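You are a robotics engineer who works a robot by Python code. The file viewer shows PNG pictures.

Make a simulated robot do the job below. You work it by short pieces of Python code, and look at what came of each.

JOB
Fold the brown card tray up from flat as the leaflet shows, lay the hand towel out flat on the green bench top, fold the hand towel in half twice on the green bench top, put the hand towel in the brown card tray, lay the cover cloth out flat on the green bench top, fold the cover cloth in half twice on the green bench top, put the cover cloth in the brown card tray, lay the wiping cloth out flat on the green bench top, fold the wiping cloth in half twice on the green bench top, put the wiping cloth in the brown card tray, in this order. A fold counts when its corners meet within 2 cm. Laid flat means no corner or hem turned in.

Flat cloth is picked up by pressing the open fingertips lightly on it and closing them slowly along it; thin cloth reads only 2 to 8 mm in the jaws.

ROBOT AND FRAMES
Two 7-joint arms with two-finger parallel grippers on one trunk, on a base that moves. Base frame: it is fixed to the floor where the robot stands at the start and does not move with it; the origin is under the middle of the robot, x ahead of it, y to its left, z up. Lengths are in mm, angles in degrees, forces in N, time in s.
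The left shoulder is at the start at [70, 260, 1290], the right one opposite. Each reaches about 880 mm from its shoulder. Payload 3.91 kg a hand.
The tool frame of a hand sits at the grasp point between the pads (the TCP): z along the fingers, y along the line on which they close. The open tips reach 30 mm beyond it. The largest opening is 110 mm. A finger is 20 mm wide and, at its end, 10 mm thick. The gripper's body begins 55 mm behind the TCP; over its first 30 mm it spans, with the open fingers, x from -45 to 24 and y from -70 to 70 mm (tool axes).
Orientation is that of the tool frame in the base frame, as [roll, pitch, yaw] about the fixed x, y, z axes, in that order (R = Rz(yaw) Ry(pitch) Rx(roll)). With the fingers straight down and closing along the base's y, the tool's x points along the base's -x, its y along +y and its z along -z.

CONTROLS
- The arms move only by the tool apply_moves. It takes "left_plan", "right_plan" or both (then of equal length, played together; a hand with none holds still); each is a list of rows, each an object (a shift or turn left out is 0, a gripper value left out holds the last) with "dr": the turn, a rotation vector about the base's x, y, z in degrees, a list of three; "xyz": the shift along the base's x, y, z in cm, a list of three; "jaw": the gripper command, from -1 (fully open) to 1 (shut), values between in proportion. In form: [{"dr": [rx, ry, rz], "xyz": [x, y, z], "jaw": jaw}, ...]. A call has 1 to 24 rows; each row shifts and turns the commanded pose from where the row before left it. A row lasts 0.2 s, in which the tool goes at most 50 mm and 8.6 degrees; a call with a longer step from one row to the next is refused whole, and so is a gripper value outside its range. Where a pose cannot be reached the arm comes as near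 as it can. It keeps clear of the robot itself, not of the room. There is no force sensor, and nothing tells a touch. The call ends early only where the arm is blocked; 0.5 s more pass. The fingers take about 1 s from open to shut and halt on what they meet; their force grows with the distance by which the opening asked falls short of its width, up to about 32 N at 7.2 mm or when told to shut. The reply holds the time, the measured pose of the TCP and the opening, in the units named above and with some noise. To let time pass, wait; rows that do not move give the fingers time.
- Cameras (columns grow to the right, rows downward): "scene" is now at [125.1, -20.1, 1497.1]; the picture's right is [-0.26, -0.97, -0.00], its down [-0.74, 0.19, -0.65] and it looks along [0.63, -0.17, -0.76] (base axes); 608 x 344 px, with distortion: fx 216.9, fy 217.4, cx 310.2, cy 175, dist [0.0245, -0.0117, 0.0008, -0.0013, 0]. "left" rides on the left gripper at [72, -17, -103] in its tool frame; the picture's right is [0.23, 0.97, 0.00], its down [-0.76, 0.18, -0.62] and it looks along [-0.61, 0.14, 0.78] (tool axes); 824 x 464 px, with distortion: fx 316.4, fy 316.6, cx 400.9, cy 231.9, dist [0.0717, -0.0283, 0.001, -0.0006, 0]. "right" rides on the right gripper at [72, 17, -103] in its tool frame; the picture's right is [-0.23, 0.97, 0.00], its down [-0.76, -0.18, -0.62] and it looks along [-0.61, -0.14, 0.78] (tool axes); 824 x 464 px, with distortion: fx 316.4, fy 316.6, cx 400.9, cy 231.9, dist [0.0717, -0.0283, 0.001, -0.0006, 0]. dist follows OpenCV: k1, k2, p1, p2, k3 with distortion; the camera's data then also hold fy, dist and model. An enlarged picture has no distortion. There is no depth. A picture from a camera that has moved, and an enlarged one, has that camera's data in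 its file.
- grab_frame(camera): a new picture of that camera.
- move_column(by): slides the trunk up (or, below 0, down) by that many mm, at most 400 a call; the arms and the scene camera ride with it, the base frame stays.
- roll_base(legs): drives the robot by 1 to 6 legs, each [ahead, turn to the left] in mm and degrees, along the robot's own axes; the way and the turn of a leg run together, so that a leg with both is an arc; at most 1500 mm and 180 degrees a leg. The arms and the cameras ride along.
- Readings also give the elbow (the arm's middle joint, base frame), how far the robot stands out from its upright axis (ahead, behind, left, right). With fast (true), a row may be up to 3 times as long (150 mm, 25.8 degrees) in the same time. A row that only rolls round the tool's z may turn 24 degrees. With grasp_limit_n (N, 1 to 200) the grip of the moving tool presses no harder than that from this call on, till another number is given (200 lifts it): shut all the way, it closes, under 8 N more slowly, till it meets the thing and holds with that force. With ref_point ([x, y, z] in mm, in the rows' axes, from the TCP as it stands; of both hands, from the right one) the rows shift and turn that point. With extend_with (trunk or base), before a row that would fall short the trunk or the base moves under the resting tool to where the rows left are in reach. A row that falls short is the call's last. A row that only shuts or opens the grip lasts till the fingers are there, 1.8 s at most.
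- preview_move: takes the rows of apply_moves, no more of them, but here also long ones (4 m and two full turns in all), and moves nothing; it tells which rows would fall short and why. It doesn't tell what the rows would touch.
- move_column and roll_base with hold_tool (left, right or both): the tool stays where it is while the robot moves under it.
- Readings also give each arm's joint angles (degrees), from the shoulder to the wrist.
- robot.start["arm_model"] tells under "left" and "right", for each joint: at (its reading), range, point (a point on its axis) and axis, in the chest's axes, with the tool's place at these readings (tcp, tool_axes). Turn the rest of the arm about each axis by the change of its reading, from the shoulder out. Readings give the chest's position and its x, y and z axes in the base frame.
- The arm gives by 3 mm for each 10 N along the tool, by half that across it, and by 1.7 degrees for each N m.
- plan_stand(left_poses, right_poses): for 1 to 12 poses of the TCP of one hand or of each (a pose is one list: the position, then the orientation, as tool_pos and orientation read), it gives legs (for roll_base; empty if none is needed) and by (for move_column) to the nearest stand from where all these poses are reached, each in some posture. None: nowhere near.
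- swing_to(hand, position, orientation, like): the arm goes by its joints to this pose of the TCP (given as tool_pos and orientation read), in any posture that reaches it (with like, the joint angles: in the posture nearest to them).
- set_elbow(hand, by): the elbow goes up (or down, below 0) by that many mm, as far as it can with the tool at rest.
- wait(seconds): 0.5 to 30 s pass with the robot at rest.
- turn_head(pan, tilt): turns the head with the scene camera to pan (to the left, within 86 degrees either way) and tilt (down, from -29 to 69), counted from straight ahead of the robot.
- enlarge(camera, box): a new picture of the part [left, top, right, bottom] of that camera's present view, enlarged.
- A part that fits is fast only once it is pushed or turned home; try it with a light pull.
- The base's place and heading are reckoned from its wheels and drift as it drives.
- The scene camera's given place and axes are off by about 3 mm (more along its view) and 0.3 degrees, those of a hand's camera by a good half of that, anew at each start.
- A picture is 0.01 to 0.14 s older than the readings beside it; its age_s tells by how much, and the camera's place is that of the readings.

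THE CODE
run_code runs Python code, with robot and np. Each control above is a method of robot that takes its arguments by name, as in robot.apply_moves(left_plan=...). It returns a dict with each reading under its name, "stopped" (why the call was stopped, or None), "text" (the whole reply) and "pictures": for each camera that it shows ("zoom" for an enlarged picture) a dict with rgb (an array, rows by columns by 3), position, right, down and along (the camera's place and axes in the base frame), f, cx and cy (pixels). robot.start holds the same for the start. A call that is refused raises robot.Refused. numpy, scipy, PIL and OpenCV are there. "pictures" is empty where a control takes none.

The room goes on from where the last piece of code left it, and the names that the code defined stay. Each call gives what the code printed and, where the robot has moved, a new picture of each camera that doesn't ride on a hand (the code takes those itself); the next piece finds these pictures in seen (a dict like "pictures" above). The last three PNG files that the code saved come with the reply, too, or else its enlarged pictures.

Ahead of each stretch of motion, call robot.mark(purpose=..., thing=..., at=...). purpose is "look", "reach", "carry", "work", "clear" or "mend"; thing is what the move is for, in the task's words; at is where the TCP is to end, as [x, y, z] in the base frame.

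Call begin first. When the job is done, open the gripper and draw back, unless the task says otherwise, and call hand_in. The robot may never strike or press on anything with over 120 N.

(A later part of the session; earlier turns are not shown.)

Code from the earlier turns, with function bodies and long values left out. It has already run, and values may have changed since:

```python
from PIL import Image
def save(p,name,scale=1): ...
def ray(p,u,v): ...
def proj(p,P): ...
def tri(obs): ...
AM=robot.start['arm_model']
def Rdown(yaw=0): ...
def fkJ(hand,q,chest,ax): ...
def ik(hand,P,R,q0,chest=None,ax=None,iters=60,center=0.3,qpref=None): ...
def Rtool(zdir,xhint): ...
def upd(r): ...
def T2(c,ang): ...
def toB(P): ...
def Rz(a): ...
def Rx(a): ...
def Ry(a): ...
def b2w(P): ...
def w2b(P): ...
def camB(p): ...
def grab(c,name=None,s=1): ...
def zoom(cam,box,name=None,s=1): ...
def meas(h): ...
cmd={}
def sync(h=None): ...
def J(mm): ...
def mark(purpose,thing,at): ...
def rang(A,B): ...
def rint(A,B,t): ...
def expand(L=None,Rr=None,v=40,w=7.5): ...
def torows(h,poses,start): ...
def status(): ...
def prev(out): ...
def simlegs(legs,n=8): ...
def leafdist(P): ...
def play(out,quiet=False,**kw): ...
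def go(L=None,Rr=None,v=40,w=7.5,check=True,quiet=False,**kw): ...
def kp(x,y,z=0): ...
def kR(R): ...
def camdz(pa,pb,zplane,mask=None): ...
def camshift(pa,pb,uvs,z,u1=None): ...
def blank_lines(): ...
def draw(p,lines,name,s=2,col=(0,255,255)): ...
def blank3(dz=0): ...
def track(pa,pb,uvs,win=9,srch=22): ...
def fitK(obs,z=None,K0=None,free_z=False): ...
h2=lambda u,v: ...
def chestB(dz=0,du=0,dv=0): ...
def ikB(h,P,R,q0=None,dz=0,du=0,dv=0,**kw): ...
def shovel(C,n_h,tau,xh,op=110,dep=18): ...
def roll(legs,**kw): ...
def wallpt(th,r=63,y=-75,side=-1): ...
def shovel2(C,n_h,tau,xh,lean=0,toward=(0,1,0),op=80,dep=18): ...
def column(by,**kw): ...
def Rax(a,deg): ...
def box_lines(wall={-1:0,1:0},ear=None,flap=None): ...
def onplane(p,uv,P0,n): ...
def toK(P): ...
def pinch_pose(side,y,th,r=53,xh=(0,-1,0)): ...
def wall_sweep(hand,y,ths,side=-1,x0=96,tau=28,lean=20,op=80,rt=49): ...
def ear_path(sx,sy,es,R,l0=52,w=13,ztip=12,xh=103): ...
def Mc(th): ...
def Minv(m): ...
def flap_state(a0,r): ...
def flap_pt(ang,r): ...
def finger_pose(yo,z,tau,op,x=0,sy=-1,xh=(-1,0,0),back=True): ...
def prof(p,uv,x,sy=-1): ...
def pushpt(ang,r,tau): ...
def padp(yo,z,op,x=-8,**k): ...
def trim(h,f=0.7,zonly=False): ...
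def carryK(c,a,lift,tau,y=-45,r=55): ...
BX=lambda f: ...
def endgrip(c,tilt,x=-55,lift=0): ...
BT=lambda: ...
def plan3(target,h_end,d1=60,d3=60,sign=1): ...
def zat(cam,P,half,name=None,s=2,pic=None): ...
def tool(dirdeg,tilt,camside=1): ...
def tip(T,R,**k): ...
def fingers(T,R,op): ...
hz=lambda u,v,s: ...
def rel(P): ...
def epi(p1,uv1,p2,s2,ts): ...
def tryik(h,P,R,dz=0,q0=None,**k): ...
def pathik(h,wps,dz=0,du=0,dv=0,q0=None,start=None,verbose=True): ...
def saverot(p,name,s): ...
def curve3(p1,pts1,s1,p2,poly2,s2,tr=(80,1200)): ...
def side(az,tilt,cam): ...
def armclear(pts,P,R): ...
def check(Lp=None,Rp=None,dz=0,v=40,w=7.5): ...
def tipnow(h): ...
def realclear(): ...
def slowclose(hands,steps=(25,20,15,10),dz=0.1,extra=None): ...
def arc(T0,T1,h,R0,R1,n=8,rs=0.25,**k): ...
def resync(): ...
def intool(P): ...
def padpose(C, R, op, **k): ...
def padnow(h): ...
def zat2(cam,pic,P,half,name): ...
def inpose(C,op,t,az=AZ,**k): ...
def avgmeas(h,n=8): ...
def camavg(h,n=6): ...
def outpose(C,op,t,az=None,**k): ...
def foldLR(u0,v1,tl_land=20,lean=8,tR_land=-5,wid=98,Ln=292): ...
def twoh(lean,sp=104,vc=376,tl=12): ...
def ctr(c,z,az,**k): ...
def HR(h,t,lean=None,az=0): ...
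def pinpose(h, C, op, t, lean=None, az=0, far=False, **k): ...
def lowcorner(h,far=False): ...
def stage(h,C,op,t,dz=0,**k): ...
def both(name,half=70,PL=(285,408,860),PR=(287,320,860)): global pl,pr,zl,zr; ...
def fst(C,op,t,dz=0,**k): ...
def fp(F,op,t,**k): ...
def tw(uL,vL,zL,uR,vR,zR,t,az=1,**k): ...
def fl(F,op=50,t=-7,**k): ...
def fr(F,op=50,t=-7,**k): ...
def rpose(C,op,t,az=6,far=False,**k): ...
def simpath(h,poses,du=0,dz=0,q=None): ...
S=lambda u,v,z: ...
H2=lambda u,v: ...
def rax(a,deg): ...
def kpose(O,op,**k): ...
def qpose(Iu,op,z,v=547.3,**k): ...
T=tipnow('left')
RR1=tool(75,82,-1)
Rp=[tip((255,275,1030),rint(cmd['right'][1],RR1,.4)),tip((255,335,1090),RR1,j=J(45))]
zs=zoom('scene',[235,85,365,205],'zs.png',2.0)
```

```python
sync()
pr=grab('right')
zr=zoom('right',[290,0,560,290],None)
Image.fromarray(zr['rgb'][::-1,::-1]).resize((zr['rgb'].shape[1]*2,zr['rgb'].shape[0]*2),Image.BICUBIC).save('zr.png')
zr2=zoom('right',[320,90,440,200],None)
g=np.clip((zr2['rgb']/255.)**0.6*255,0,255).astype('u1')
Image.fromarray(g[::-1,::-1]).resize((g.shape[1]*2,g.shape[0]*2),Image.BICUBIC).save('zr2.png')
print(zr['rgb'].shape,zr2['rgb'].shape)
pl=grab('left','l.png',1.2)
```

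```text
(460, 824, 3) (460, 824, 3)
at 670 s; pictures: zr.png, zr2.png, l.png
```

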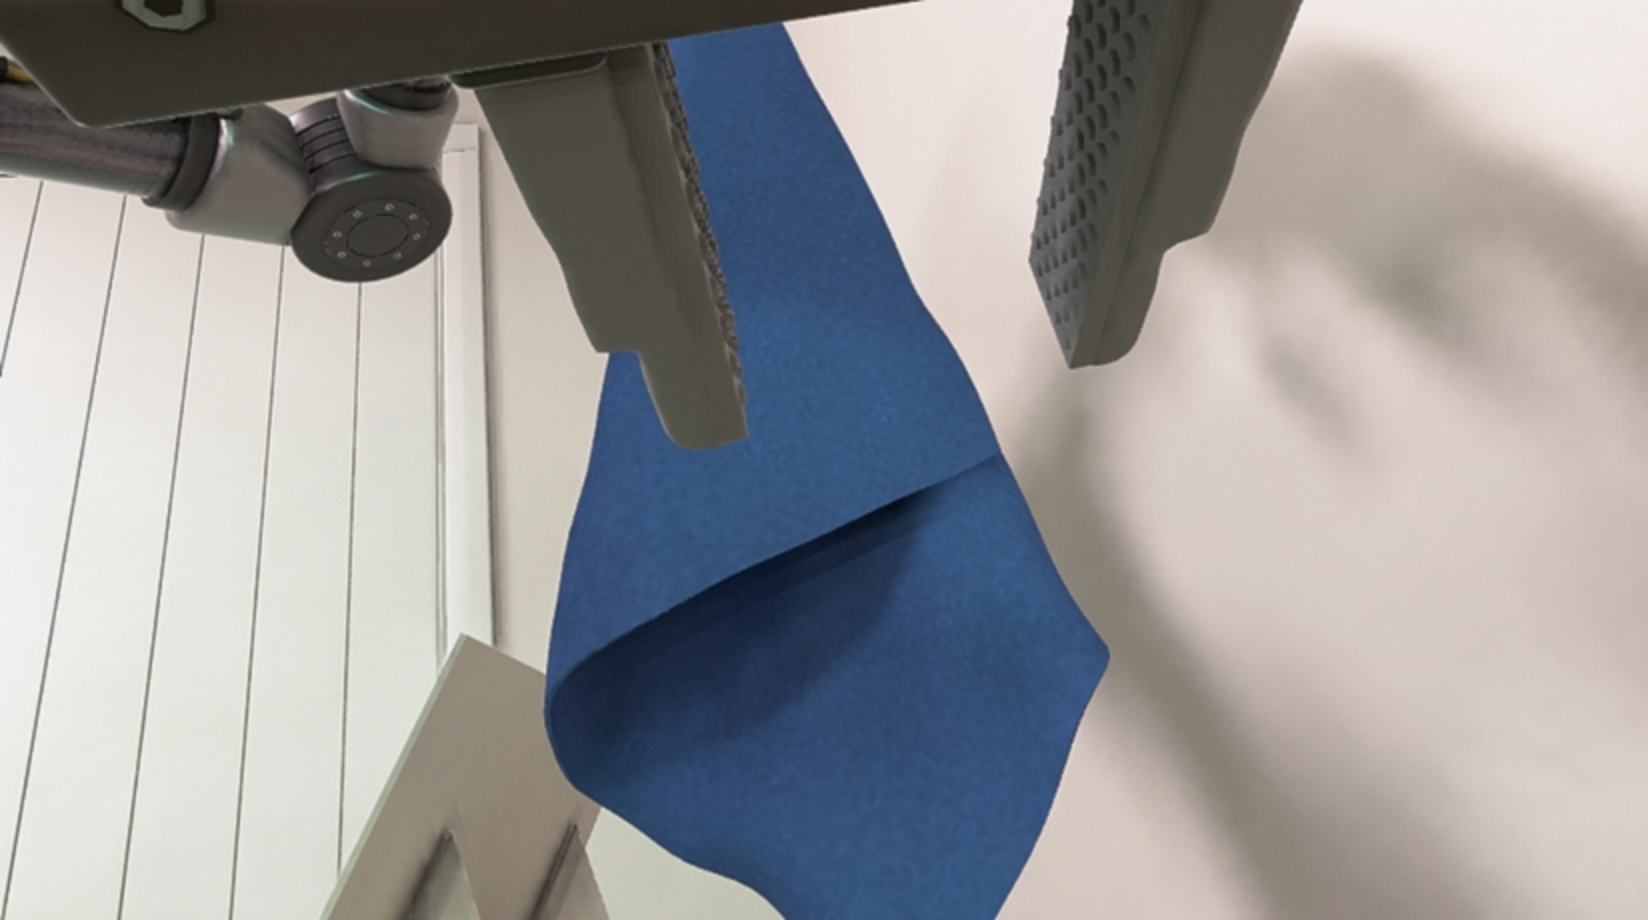

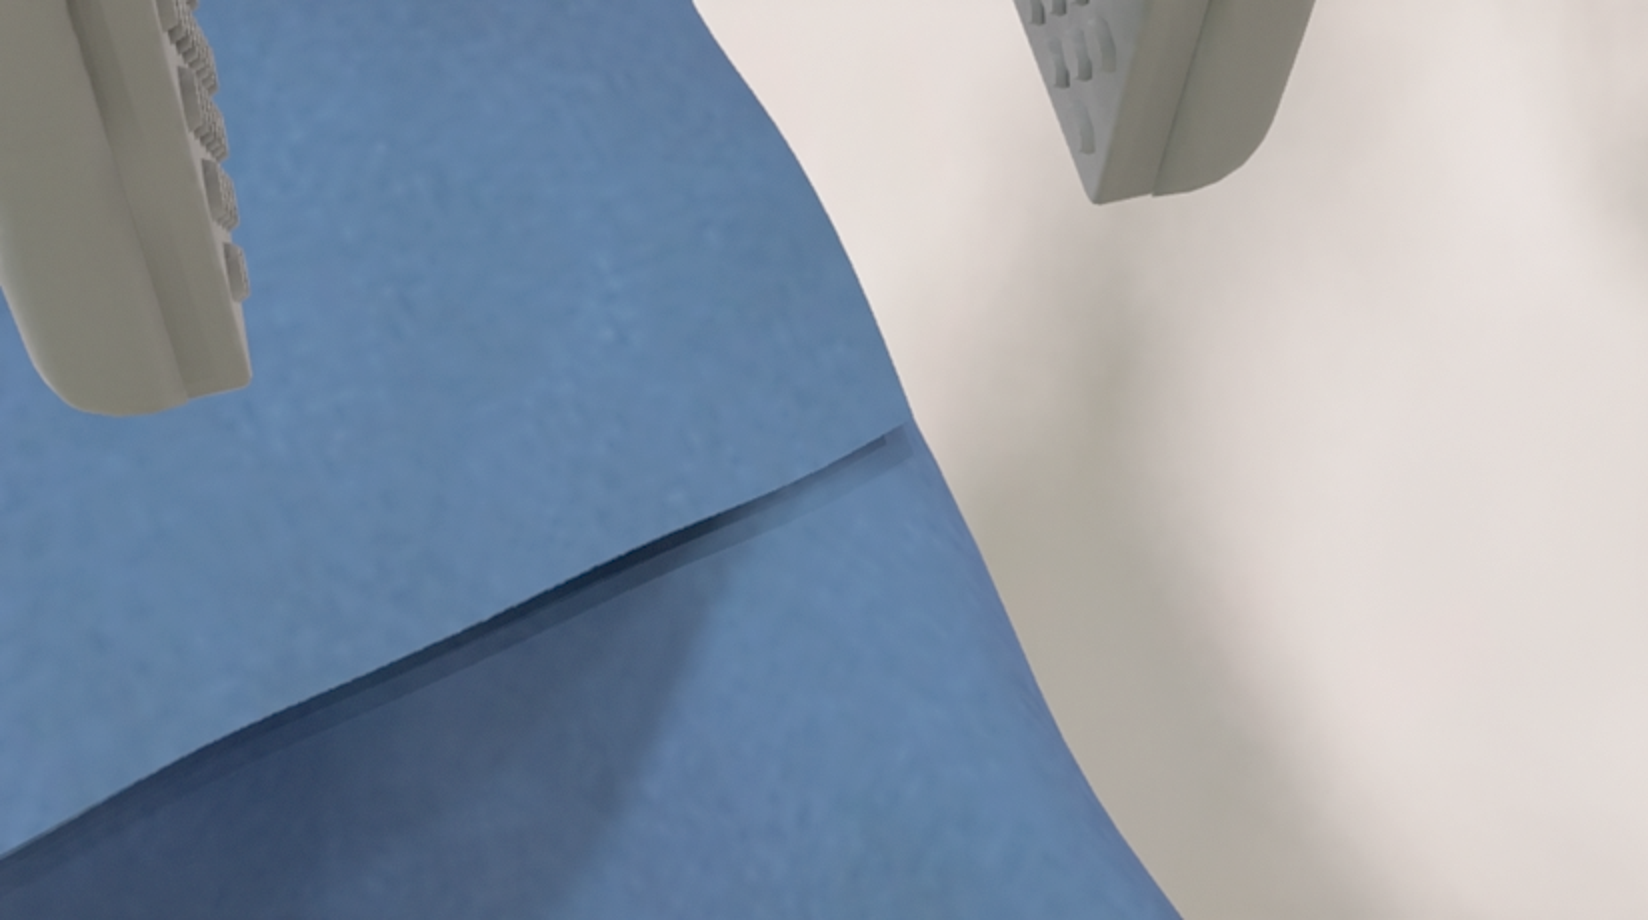

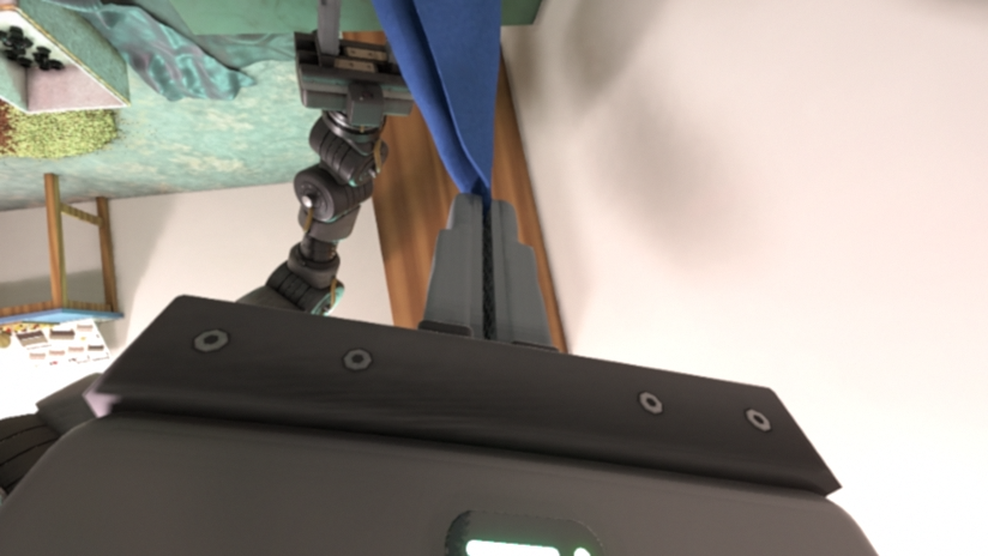

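```python
print(AM['left']['range']); print(AM['right']['range'])
T=tipnow('left')
o,d=ray(zr,823-998/2,459-455/2)
for s in range(200,300,10):
    P=o+d*s; print(P.round(),np.linalg.norm(P-T).round(),(proj(zs,[P])[0]*2).round())
```

```text
[[-66.0, 170.0], [-23.0, 147.0], [-147.0, 147.0], [2.0, 144.0], [-84.0, 84.0], [-115.0, 115.0], [-172.0, 172.0]]
[[-66.0, 170.0], [-23.0, 147.0], [-147.0, 147.0], [2.0, 144.0], [-84.0, 84.0], [-115.0, 115.0], [-172.0, 172.0]]
[ 290.  377. 1082.] 264.0 [708. 424.]
[ 294.  385. 1084.] 259.0 [692. 415.]
[ 298.  394. 1087.] 255.0 [677. 406.]
[ 302.  403. 1089.] 251.0 [661. 396.]
[ 306.  412. 1091.] 247.0 [646. 387.]
[ 311.  420. 1094.] 244.0 [630. 378.]
[ 315.  429. 1096.] 241.0 [615. 369.]
[ 319.  438. 1098.] 238.0 [599. 359.]
[ 323.  447. 1101.] 236.0 [584. 350.]
[ 328.  455. 1103.] 234.0 [568. 341.]
at 670 s; pictures: none, as the robot has not moved
```

```python
T=tipnow('left')
RL2=Rz(50)@Ry(-8)@tool(-90,40,-1)
q=simpath('left',[tip(T+[0,0,-10],RL2),tip((100,490,1250),Rz(100)@tool(-90,10,-1)),tip((0,490,1150),Rz(120)@tool(-90,0,-1)),tip((-23,490,965),Ry(25)@Rz(120)@tool(-90,0,-1)),tip((90,490,896),Ry(20)@Rz(120)@tool(-90,0,-1)),tip((290,490,857),Rz(120)@tool(-90,0,-1))])
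print()
q=simpath('left',[tip((100,490,1250),Rx(-25)@side(0,0,1)),tip((0,490,1150),Rx(-20)@side(0,0,1)),tip((-23,490,965),Rx(-15)@side(0,-25,1)),tip((90,490,896),Rx(-10)@side(0,-20,1)),tip((290,490,857),side(0,0,1))])
```

```text
[ 273.  464. 1321.] err 0 margin 16 leaf 256 shelf 638 bodyz 1355 [117, 26, -97, 128, -65, -17, 148] elb [ 122.  791. 1590.]
[ 100.  490. 1250.] err 283 margin 0 leaf 218 shelf 634 bodyz 1330 [145, -1, -127, 141, -35, 8, 172] elb [  42.  623. 1732.]
[   0.  490. 1150.] err 409 margin 0 leaf 232 shelf 626 bodyz 1235 [149, -23, -146, 144, 0, -14, 172] elb [  16.  486. 1712.]
[-23. 490. 965.] err 250 margin 0 leaf 96 shelf 629 bodyz 1011 [62, 15, -99, 117, -83, -7, 172] elb [ 135.  721. 1252.]
[ 90. 490. 896.] err 98 margin 0 leaf 39 shelf 630 bodyz 951 [54, 12, -86, 86, -84, -17, 172] elb [ 113.  705. 1211.]
[290. 490. 857.] err 0 margin 12 leaf 28 shelf 626 bodyz 942 [53, 3, -69, 45, -72, -37, 147] elb [ 121.  647. 1213.]

[ 100.  490. 1250.] err 0 margin 2 leaf 218 shelf 682 bodyz 1317 [108, 36, -91, 142, -60, 9, 110] elb [ 111.  852. 1530.]
[   0.  490. 1150.] err 129 margin 0 leaf 187 shelf 694 bodyz 1222 [107, 19, -114, 144, -52, -23, 127] elb [ 161.  755. 1525.]
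[-23. 490. 965.] err 0 margin 23 leaf 94 shelf 675 bodyz 1005 [68, 24, -110, 121, -60, -7, 85] elb [ 131.  783. 1287.]
[ 90. 490. 896.] err 0 margin 21 leaf 42 shelf 649 bodyz 947 [65, 18, -108, 93, -63, -3, 69] elb [ 138.  744. 1269.]
[290. 490. 857.] err 0 margin 21 leaf 66 shelf 626 bodyz 942 [64, 3, -103, 51, -63, -11, 46] elb [ 150.  643. 1262.]
at 670 s; pictures: none, as the robot has not moved
```

```python
def Lr(camaz,faz=-55,tilt=30):
    a=np.radians(faz); ax=np.array([np.sin(a),-np.cos(a),0])
    return rax(ax,tilt)@side(camaz-90,0,1)
print(Lr(90,-90,42).round(2),tool(-90,42,-1).round(2))
P0=(265,465,1300)
q=simpath('left',[tip(P0,Lr(a)) for a in (60,30,0,-30,-60,-90,-120,-150,-165)])
print()
q=simpath('left',[tip((200,490,1250),Lr(-110,-70,28)),tip((100,490,1200),Lr(-90,-90,25)),tip((0,490,1120),Ry(10)@Lr(-90,-90,25)),tip((-23,490,965),Ry(25)@Lr(-90,-90,20)),tip((90,490,896),Ry(20)@Lr(-80,-90,15)),tip((290,490,857),Lr(-60,-135,15))],q=q)
```

```text
[[ 0.   1.   0. ]
 [ 0.7  0.  -0.7]
 [-0.7  0.  -0.7]] [[-0.   1.   0. ]
 [ 0.7  0.  -0.7]
 [-0.7  0.  -0.7]]
[ 265.  465. 1300.] err 0 margin 22 leaf 239 shelf 648 bodyz 1337 [111, 30, -94, 118, -62, 3, 61] elb [ 125.  815. 1555.]
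[ 265.  465. 1300.] err 0 margin 25 leaf 240 shelf 648 bodyz 1337 [113, 30, -97, 118, -59, 3, 31] elb [ 122.  814. 1564.]
[ 265.  465. 1300.] err 0 margin 25 leaf 231 shelf 648 bodyz 1332 [114, 29, -97, 118, -59, 3, 1] elb [ 121.  814. 1566.]
[ 265.  465. 1300.] err 0 margin 25 leaf 238 shelf 648 bodyz 1338 [114, 29, -97, 118, -59, 3, -29] elb [ 121.  814. 1567.]
[ 265.  465. 1300.] err 0 margin 25 leaf 261 shelf 648 bodyz 1348 [114, 29, -97, 118, -59, 3, -59] elb [ 121.  814. 1567.]
[ 265.  465. 1300.] err 0 margin 25 leaf 242 shelf 648 bodyz 1335 [114, 29, -97, 118, -59, 4, -89] elb [ 121.  814. 1567.]
[ 265.  465. 1300.] err 0 margin 26 leaf 230 shelf 648 bodyz 1332 [114, 29, -98, 118, -58, 4, -119] elb [ 120.  814. 1570.]
[ 265.  465. 1300.] err 0 margin 23 leaf 242 shelf 648 bodyz 1338 [116, 29, -100, 118, -56, 4, -149] elb [ 117.  813. 1576.]
[ 265.  465. 1300.] err 0 margin 9 leaf 238 shelf 648 bodyz 1337 [117, 29, -102, 118, -54, 4, -163] elb [ 115.  811. 1583.]

[ 200.  490. 1250.] err 0 margin 16 leaf 189 shelf 677 bodyz 1288 [108, 36, -97, 128, -57, 3, -106] elb [ 111.  852. 1529.]
[ 100.  490. 1200.] err 0 margin 2 leaf 161 shelf 682 bodyz 1258 [103, 35, -98, 142, -57, 0, -75] elb [ 122.  846. 1502.]
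[   0.  490. 1120.] err 49 margin 0 leaf 141 shelf 698 bodyz 1165 [90, 32, -106, 144, -54, -14, -70] elb [ 141.  829. 1423.]
[-23. 490. 965.] err 0 margin 22 leaf 87 shelf 688 bodyz 994 [63, 30, -105, 122, -58, -9, -94] elb [ 103.  819. 1269.]
[ 90. 490. 896.] err 0 margin 24 leaf 25 shelf 660 bodyz 939 [63, 22, -104, 95, -60, -3, -102] elb [ 123.  771. 1260.]
[290. 490. 857.] err 0 margin 22 leaf 71 shelf 647 bodyz 919 [66, -1, -112, 34, -60, 18, -112] elb [ 152.  619. 1268.]
at 670 s; pictures: none, as the robot has not moved
```

```python
mark('work','wiping cloth',(258,475,1335))
Lp=[tip((265,465,1312),Lr(0),w=8)]
check(Lp,None)
go(Lp,None)
pr=grab('right','r.png',1.5)
ps=grab('scene'); zs=zoom('scene',[235,85,365,215],'zs.png',2.0)
```

```text
left rows 11 err 0 margin 23 leaf 242 shelf 648 bodyz 1344 q [114, 30, -96, 117, -60, 5, 1] elb [ 119.  814. 1571.]
every row is in reach
left at [ 256.3  477.  1340.6] err [-0.1 -0.3  2.6] ang 0.4 open 1.9 q [108, 30, -85, 117, -69, 4, 0] elb [ 130.  815. 1540.]
right at [ 250.   305.8 1091.3] err [0.2 0.  0.1] ang 0.1 open 44.7 q [52, 46, -95, 102, 9, 15, 54] elb [  68. -123. 1256.]
at 674 s; pictures: scene, r.png, zs.png
```

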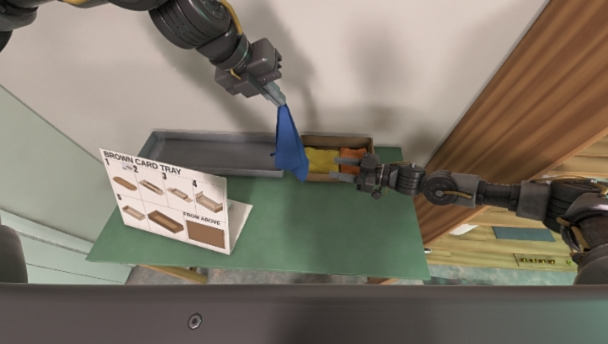

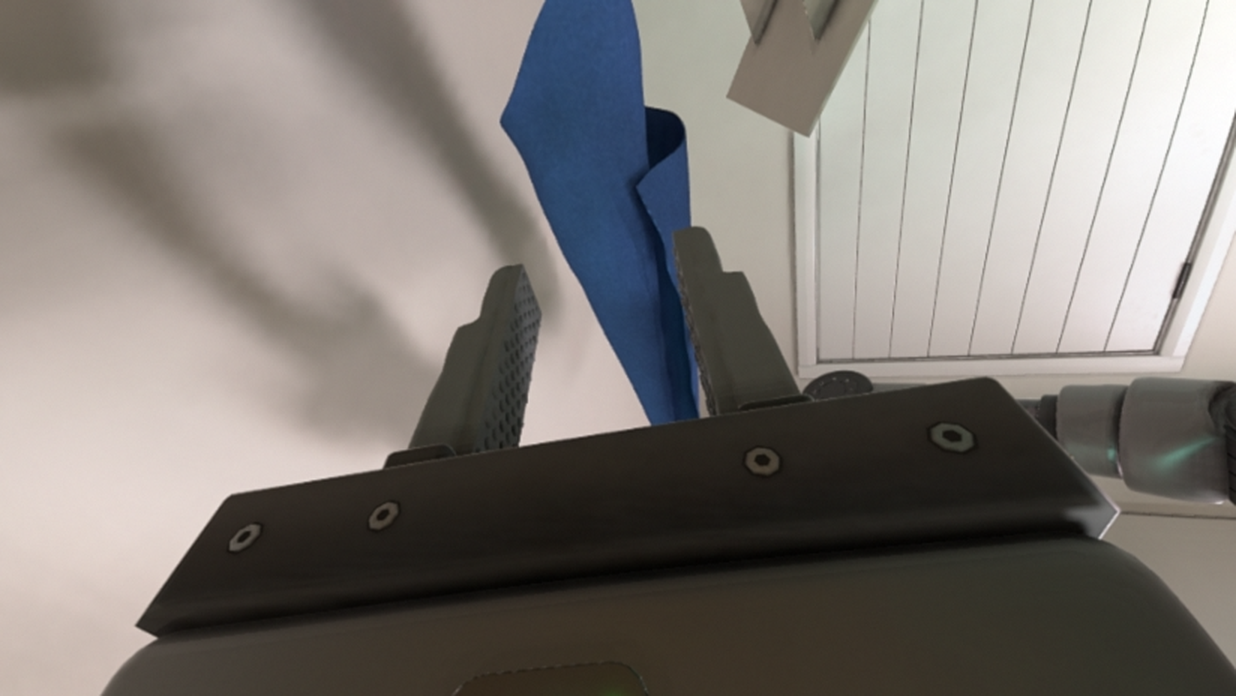

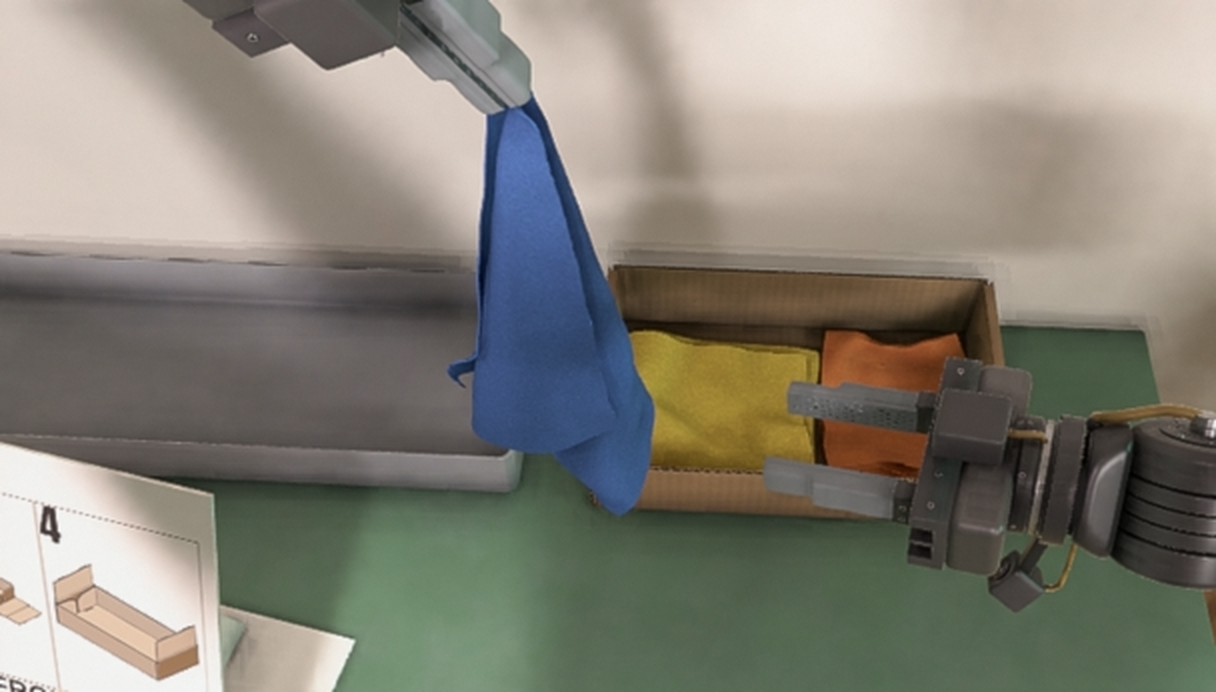

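```python
def flipsave(z,name,s=2,gam=0.7):
    g=np.clip((z['rgb']/255.)**gam*255,0,255).astype('u1')
    Image.fromarray(g[::-1,::-1]).resize((int(g.shape[1]*s),int(g.shape[0]*s)),Image.BICUBIC).save(name)
def fz(z,u,v,s=2):
    H,W=z['rgb'].shape[:2]; a,b=hz(u,v,s); return W-1-a,H-1-b
for i in range(3):
    zr=zoom('right',[330,30,520,230],None); zs=zoom('scene',[262,120,322,190],None)
    if i==0: r0=zr['rgb'].astype(float)
    print(np.abs(zr['rgb']-r0).mean())
flipsave(zr,'zr.png',2); save(zs,'zs.png',2.2)
```

```text
0.0
3.9623443436048964
1.9971251934712255
at 674 s; pictures: zr.png, zs.png
```

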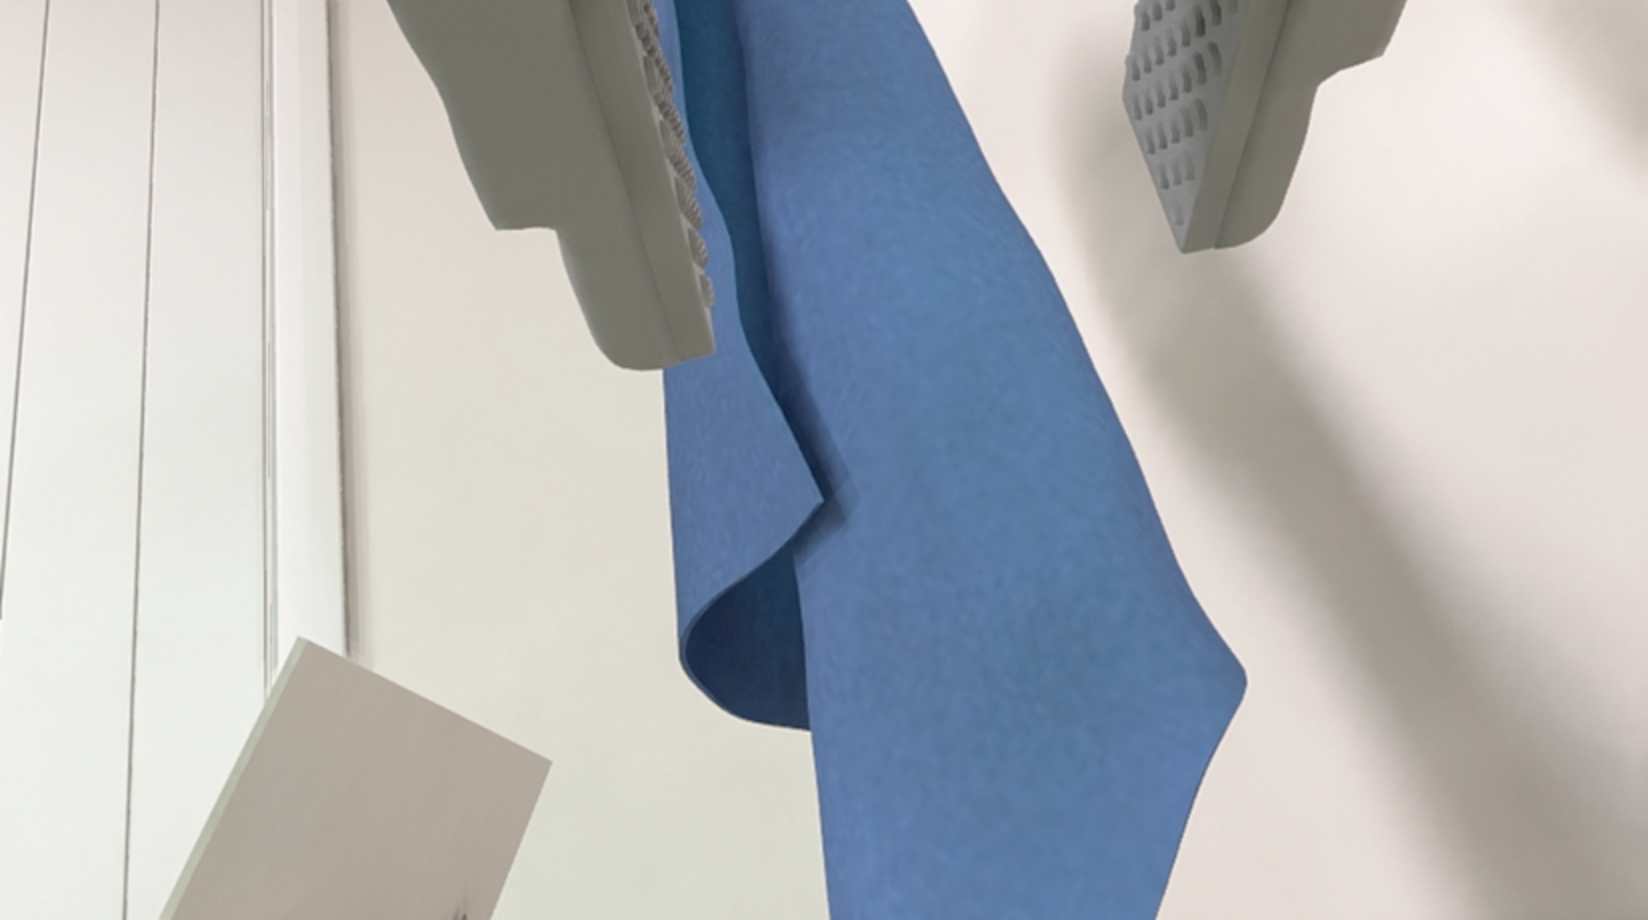

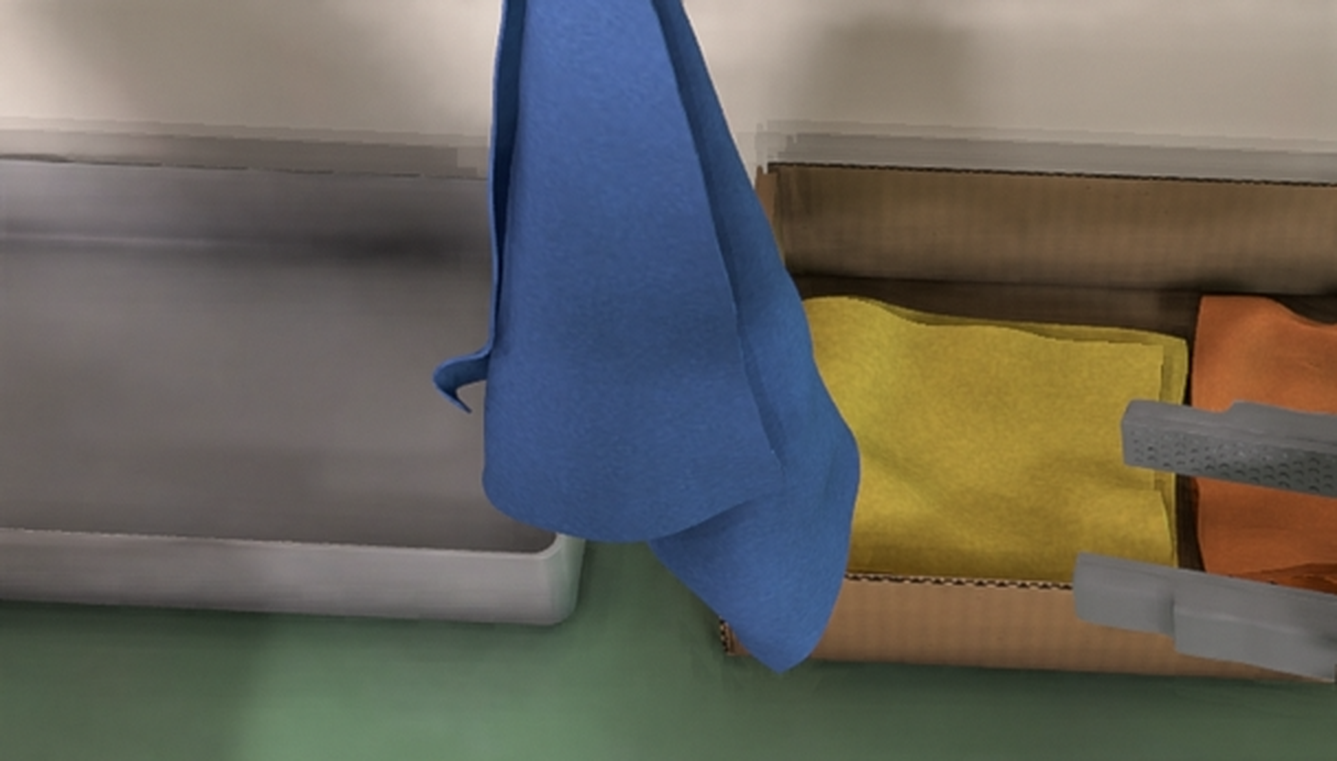

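```python
C1,e=tri([(zr,*fz(zr,824,500)),(zs,*hz(785,490,2.2))]); print('C1',C1.round(1),e,np.linalg.norm(C1-tipnow('left')))
F,e=tri([(zr,*fz(zr,1246,682)),(zs,*hz(858,470,2.2))]); print('F',F.round(1),e)
print(zr['position'])
```

```text
C1 [ 264.8  421.8 1081.4] [1.1, 1.1] 234.61355175123046
F [ 307.3  400.6 1041.3] [6.0, 6.0]
[ 205.   201.8 1034.5]
at 674 s; pictures: none, as the robot has not moved
```

```python
def match(pa,ptsa,pb,ptsb):
    B=np.array(ptsb,float); Bd=np.concatenate([np.linspace(a,b,30) for a,b in zip(B[:-1],B[1:])]); out=[]
    for a in ptsa:
        best=min(((tri([(pa,*a),(pb,*b)])) for b in Bd),key=lambda r:r[1][0]); out.append(best[0]); print(best[0].round(1),best[1])
    return np.array(out)
S=lambda L:[hz(u,v,2.2) for u,v in L]; Z=lambda L:[fz(zr,u,v) for u,v in L]
print('hem1'); h1=match(zr,Z([(824,500),(790,425),(745,335),(733,245),(700,180)]),zs,S([(785,490),(775,455),(748,385),(738,320),(715,235),(685,120),(652,0)]))
print('bottom'); h2=match(zr,Z([(795,540),(750,575),(705,605),(682,645),(700,690),(750,720)]),zs,S([(785,490),(740,505),(690,528),(630,542),(560,535),(510,517),(485,490)]))
print('backlayer silhouette rays at v=440,460')
for q in [(795,560),(770,330),(750,150)]:
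    o,d=ray(zr,*fz(zr,*q)); print([(o+d*(v-o[1])/d[1]).round() for v in (430,450,470)])
```

```text
hem1
[ 266.1  423.  1082.4] [0.0, 0.0]
[ 263.3  423.8 1094.3] [0.0, 0.0]
[ 259.   425.  1109.6] [0.0, 0.0]
[ 260.6  429.1 1126.6] [0.1, 0.1]
[ 257.1  430.  1139.2] [0.1, 0.1]
bottom
[ 262.3  429.2 1078.6] [0.0, 0.0]
[ 257.3  440.6 1076.9] [0.0, 0.0]
[ 251.9  452.2 1075.8] [0.0, 0.0]
[ 256.1  502.6 1077.8] [0.0, 0.0]
[ 254.4  480.8 1067.1] [0.0, 0.0]
[ 259.2  466.1 1059.4] [0.0, 0.0]
backlayer silhouette rays at v=440,460
[array([ 262.,  430., 1076.]), array([ 267.,  450., 1080.]), array([ 272.,  470., 1083.])]
[array([ 264.,  430., 1112.]), array([ 270.,  450., 1118.]), array([ 275.,  470., 1125.])]
[array([ 267.,  430., 1144.]), array([ 272.,  450., 1154.]), array([ 277.,  470., 1163.])]
at 674 s; pictures: none, as the robot has not moved
```

```python
mark('reach','wiping cloth',(262,410,1096))
RR2=tool(98,82,-1); dz_=RR2[:,2]
Hc=np.array([259.8,423.5,1092.5])
Rp=[tip(Hc-dz_*30,RR2,j=J(21),v=30)]
check(None,Rp+[tip(Hc+dz_*17,RR2)])
```

```text
right rows 6 err 0 margin 46 leaf 204 shelf 85 bodyz 1013 q [57, 28, -90, 82, -12, 35, 50] elb [ 134.  -14. 1244.]
every row is in reach
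at 674 s; pictures: scene
```

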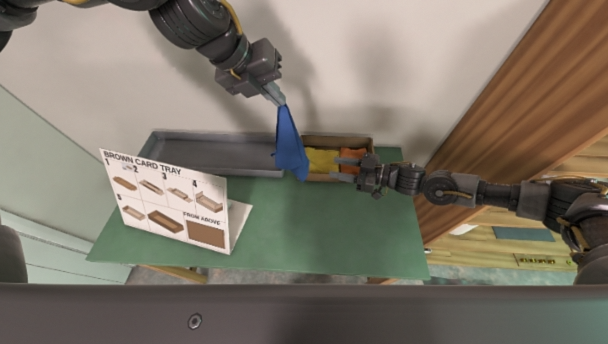

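```python
go(None,Rp); realclear()
zr_old,zs_old=zr,zs
pr=grab('right'); zr=zat2('right',pr,C1+[0,0,5],85,None); flipsave(zr,'zr.png',2)
zs=zoom('scene',[275,130,335,190],None); save(zs,'zs.png',2.2)
```

```text
left at [ 255.9  476.9 1340.8] err [-0.5 -0.4  2.8] ang 0.4 open 1.9 q [108, 30, -85, 117, -69, 4, 0] elb [ 130.  815. 1540.]
right at [ 267.5  365.7 1102.1] err [-0.6  1.   1.2] ang 0.5 open 20.7 q [62, 33, -97, 83, -4, 40, 55] elb [ 134.  -45. 1270.]
left leaf/shelf/bodyz [ 244.  648. 1346.]
right leaf/shelf/bodyz [ 248.   96. 1020.]
at 676 s; pictures: scene, zr.png, zs.png
```

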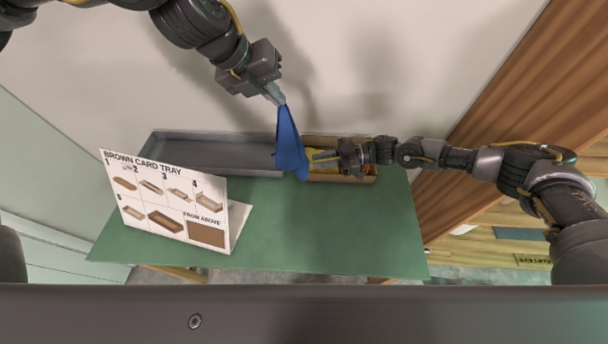

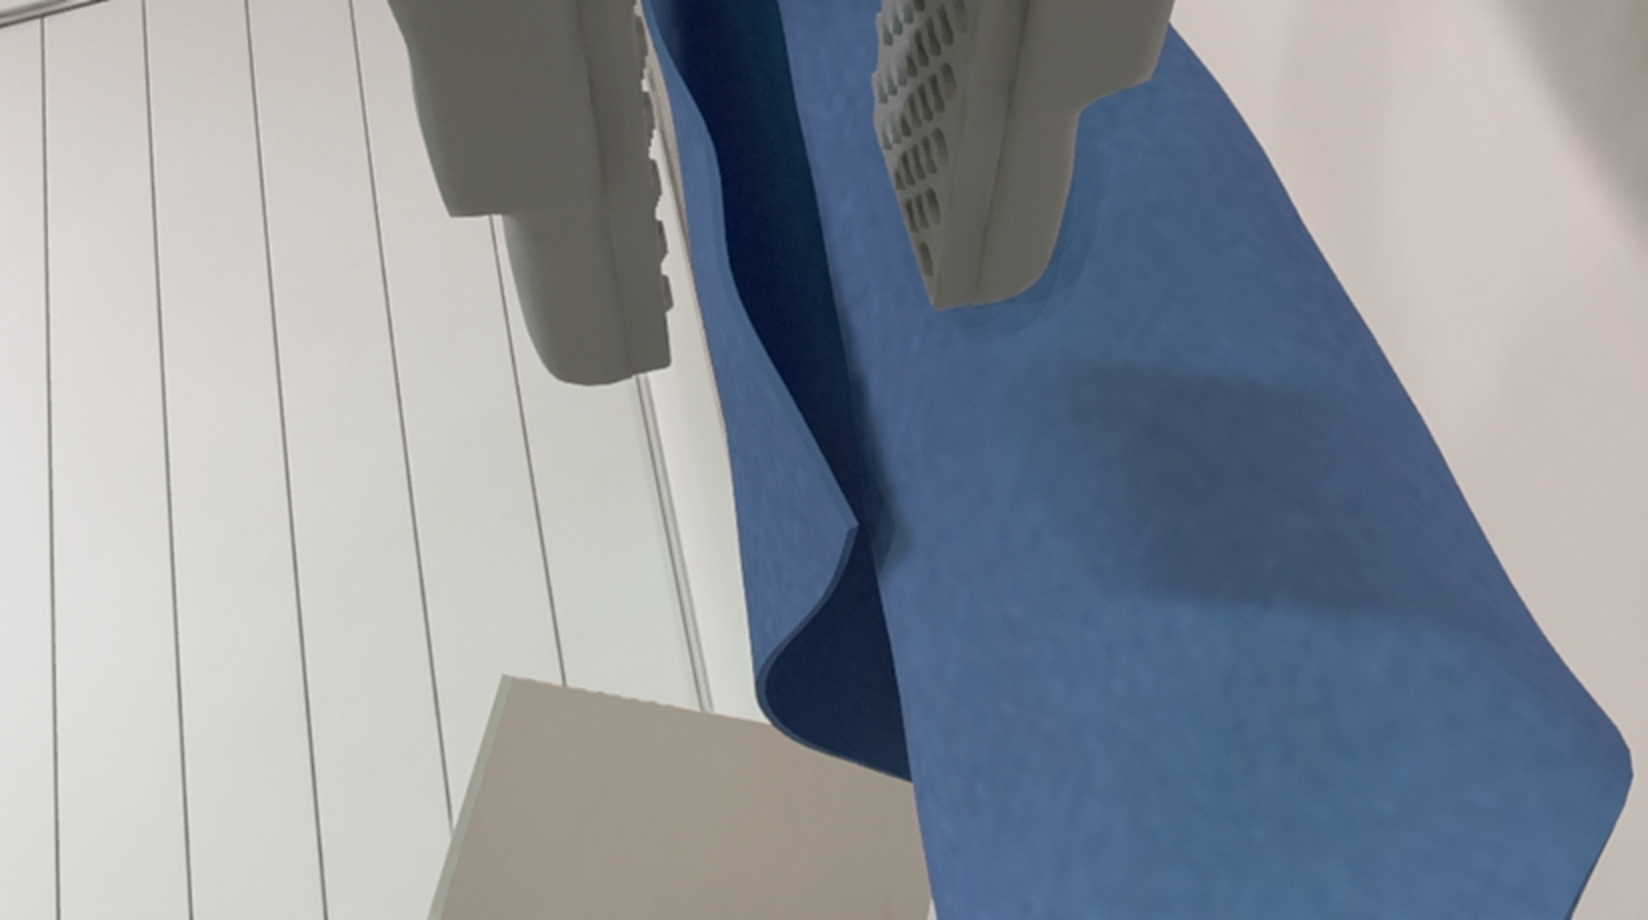

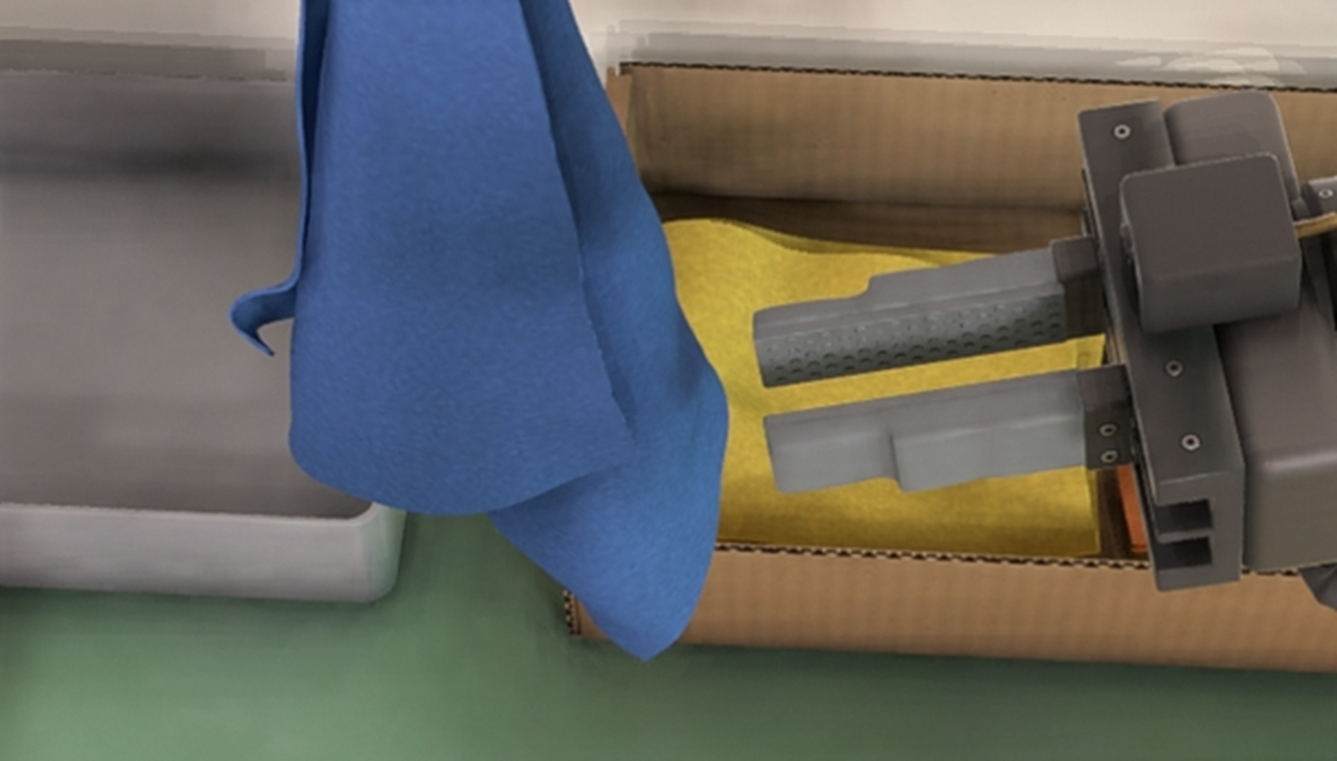

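```python
C1b,e=tri([(zr,*fz(zr,857,524)),(zr_old,*fz(zr_old,824,500))]); print(C1b.round(1),e)
C1c,e=tri([(zr,*fz(zr,857,524)),(zs,*hz(636,461,2.2))]); print(C1c.round(1),e)
p,R=meas('right'); Tt=p+R[:,2]*30
print('tool',((C1b-Tt)@R).round(1),((C1c-Tt)@R).round(1), R[:,1].round(2))
h1=match(zr,[fz(zr,*q) for q in [(800,410),(728,275),(835,590),(790,635)]][:2],zr_old,[fz(zr_old,*q) for q in [(824,500),(790,425),(745,335),(733,245)]])
print(((h1-Tt)@R).round(1))
h2=match(zr,[fz(zr,*q) for q in [(835,585),(790,635)]],zs,S([(636,461),(590,475),(540,495),(490,512),(420,512)]))
print(((h2-Tt)@R).round(1))
```

```text
[ 266.2  423.7 1081.7] [0.8, 0.8]
[ 263.9  423.1 1079.1] [2.8, 2.8]
tool [12.7 -6.8 29.8] [15.3 -4.4 29.9] [-1.  -0.1  0. ]
[ 263.5  423.5 1093. ] [0.0, 0.0]
[ 259.4  425.9 1109.5] [0.1, 0.1]
[[  1.5  -4.   28.5]
 [-15.3  -0.3  29.3]]
[ 262.8  423.5 1075.9] [0.1, 0.1]
[ 256.8  437.9 1075.1] [0.0, 0.0]
[[18.4 -3.4 30.9]
 [17.2  0.6 45.9]]
at 676 s; pictures: none, as the robot has not moved
```

```python
pc,Rc=cmd['right']
Rp=[dict(d=R@np.array([2.5,-1.5,22]),v=25),dict(d=R@np.array([0,0.5,24]),v=13)]
go(None,Rp)
pr=grab('right'); zr=zat2('right',pr,tipnow('right'),85,None); flipsave(zr,'zr.png',1.7)
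zs=zoom('scene',[275,130,335,190],None); save(zs,'zs.png',2.2)
```

```text
left at [ 255.8  476.7 1340.9] err [-0.6 -0.6  2.9] ang 0.2 open 1.9 q [108, 30, -85, 117, -69, 4, 0] elb [ 130.  815. 1540.]
right at [ 264.2  411.2 1090.9] err [ 1.3  1.6 -1.5] ang 0.6 open 20.7 q [60, 27, -96, 81, -4, 36, 54] elb [ 143.  -12. 1252.]
at 678 s; pictures: scene, zr.png, zs.png
```

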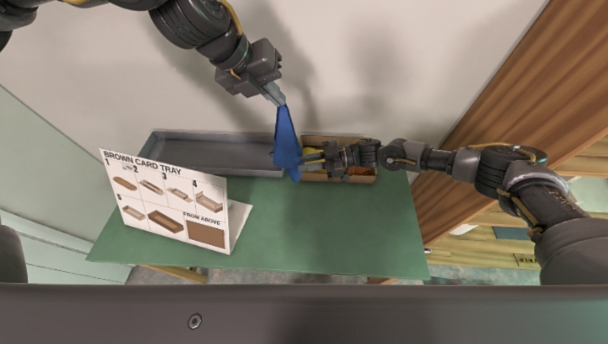

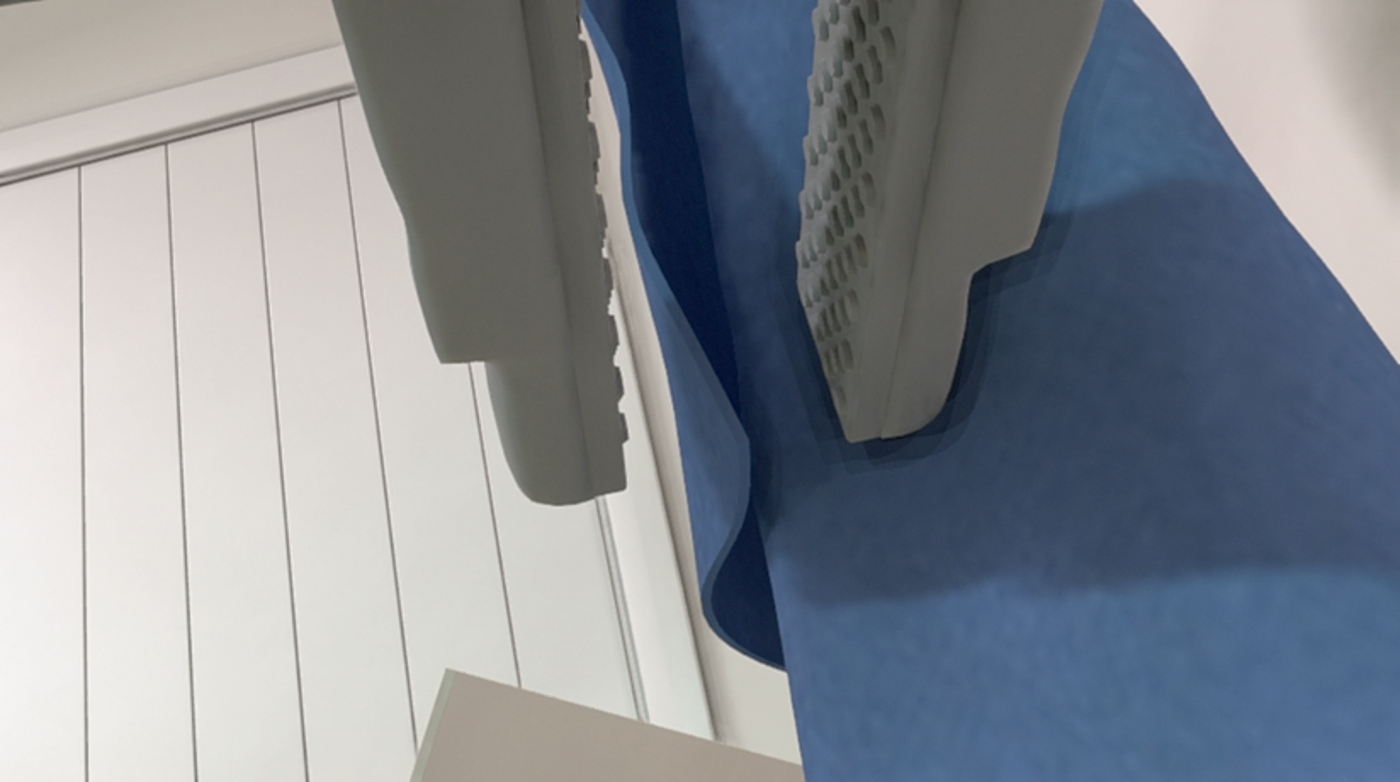

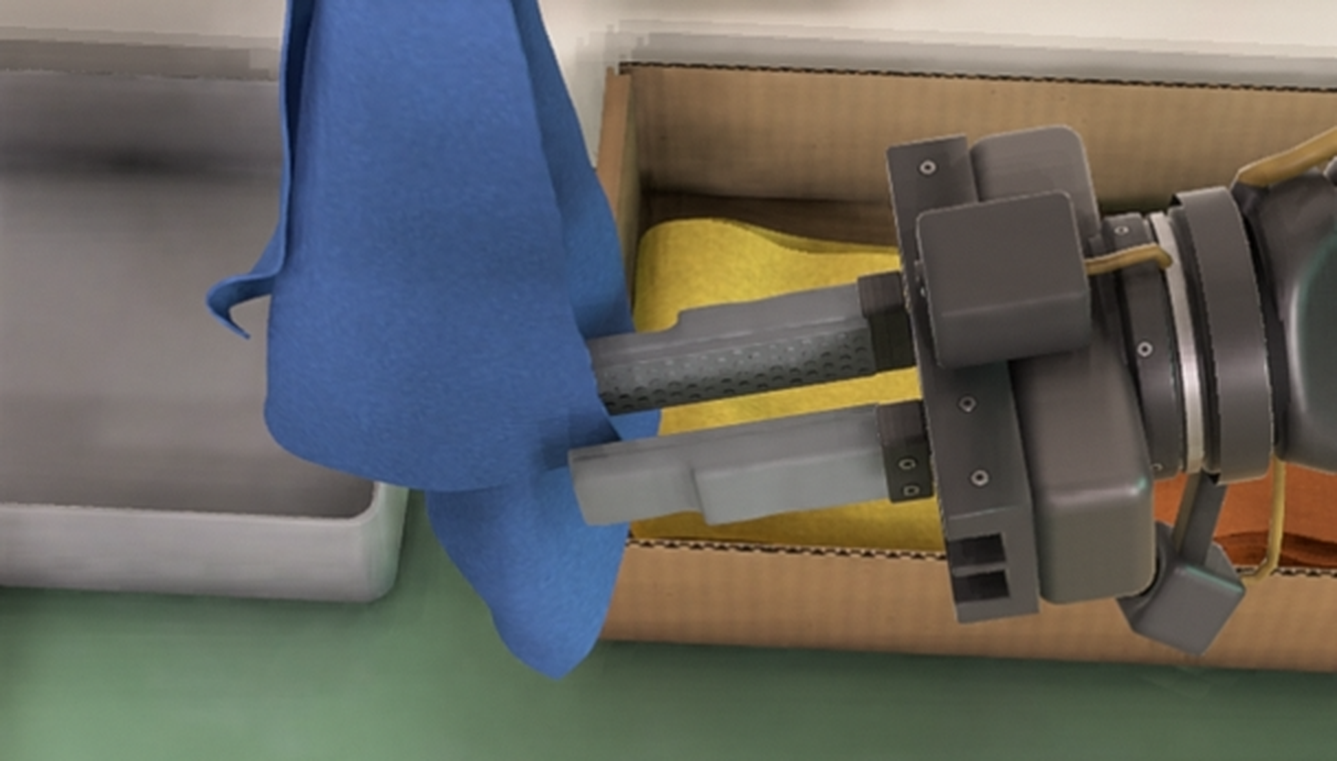

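```python
Rp=[dict(d=R@np.array([-0.5,0,2.5]),j=J(15)),dict(d=R@np.array([-0.5,0,2.5]),j=J(10),n=2)]
go(None,Rp,check=False)
pr=grab('right'); zr=zat2('right',pr,tipnow('right'),70,None); flipsave(zr,'zr.png',1.7)
zs=zoom('scene',[275,130,335,190],None); save(zs,'zs.png',2.2)
```

```text
left at [ 256.   477.  1340.8] err [-0.4 -0.2  2.8] ang 0.3 open 1.9 q [108, 30, -85, 117, -69, 4, 0] elb [ 130.  815. 1540.]
right at [ 263.7  415.2 1091.6] err [ 1.6  0.5 -1.1] ang 0.6 open 9.2 q [60, 27, -96, 81, -4, 36, 54] elb [ 141.   -9. 1251.]
at 681 s; pictures: scene, zr.png, zs.png
```

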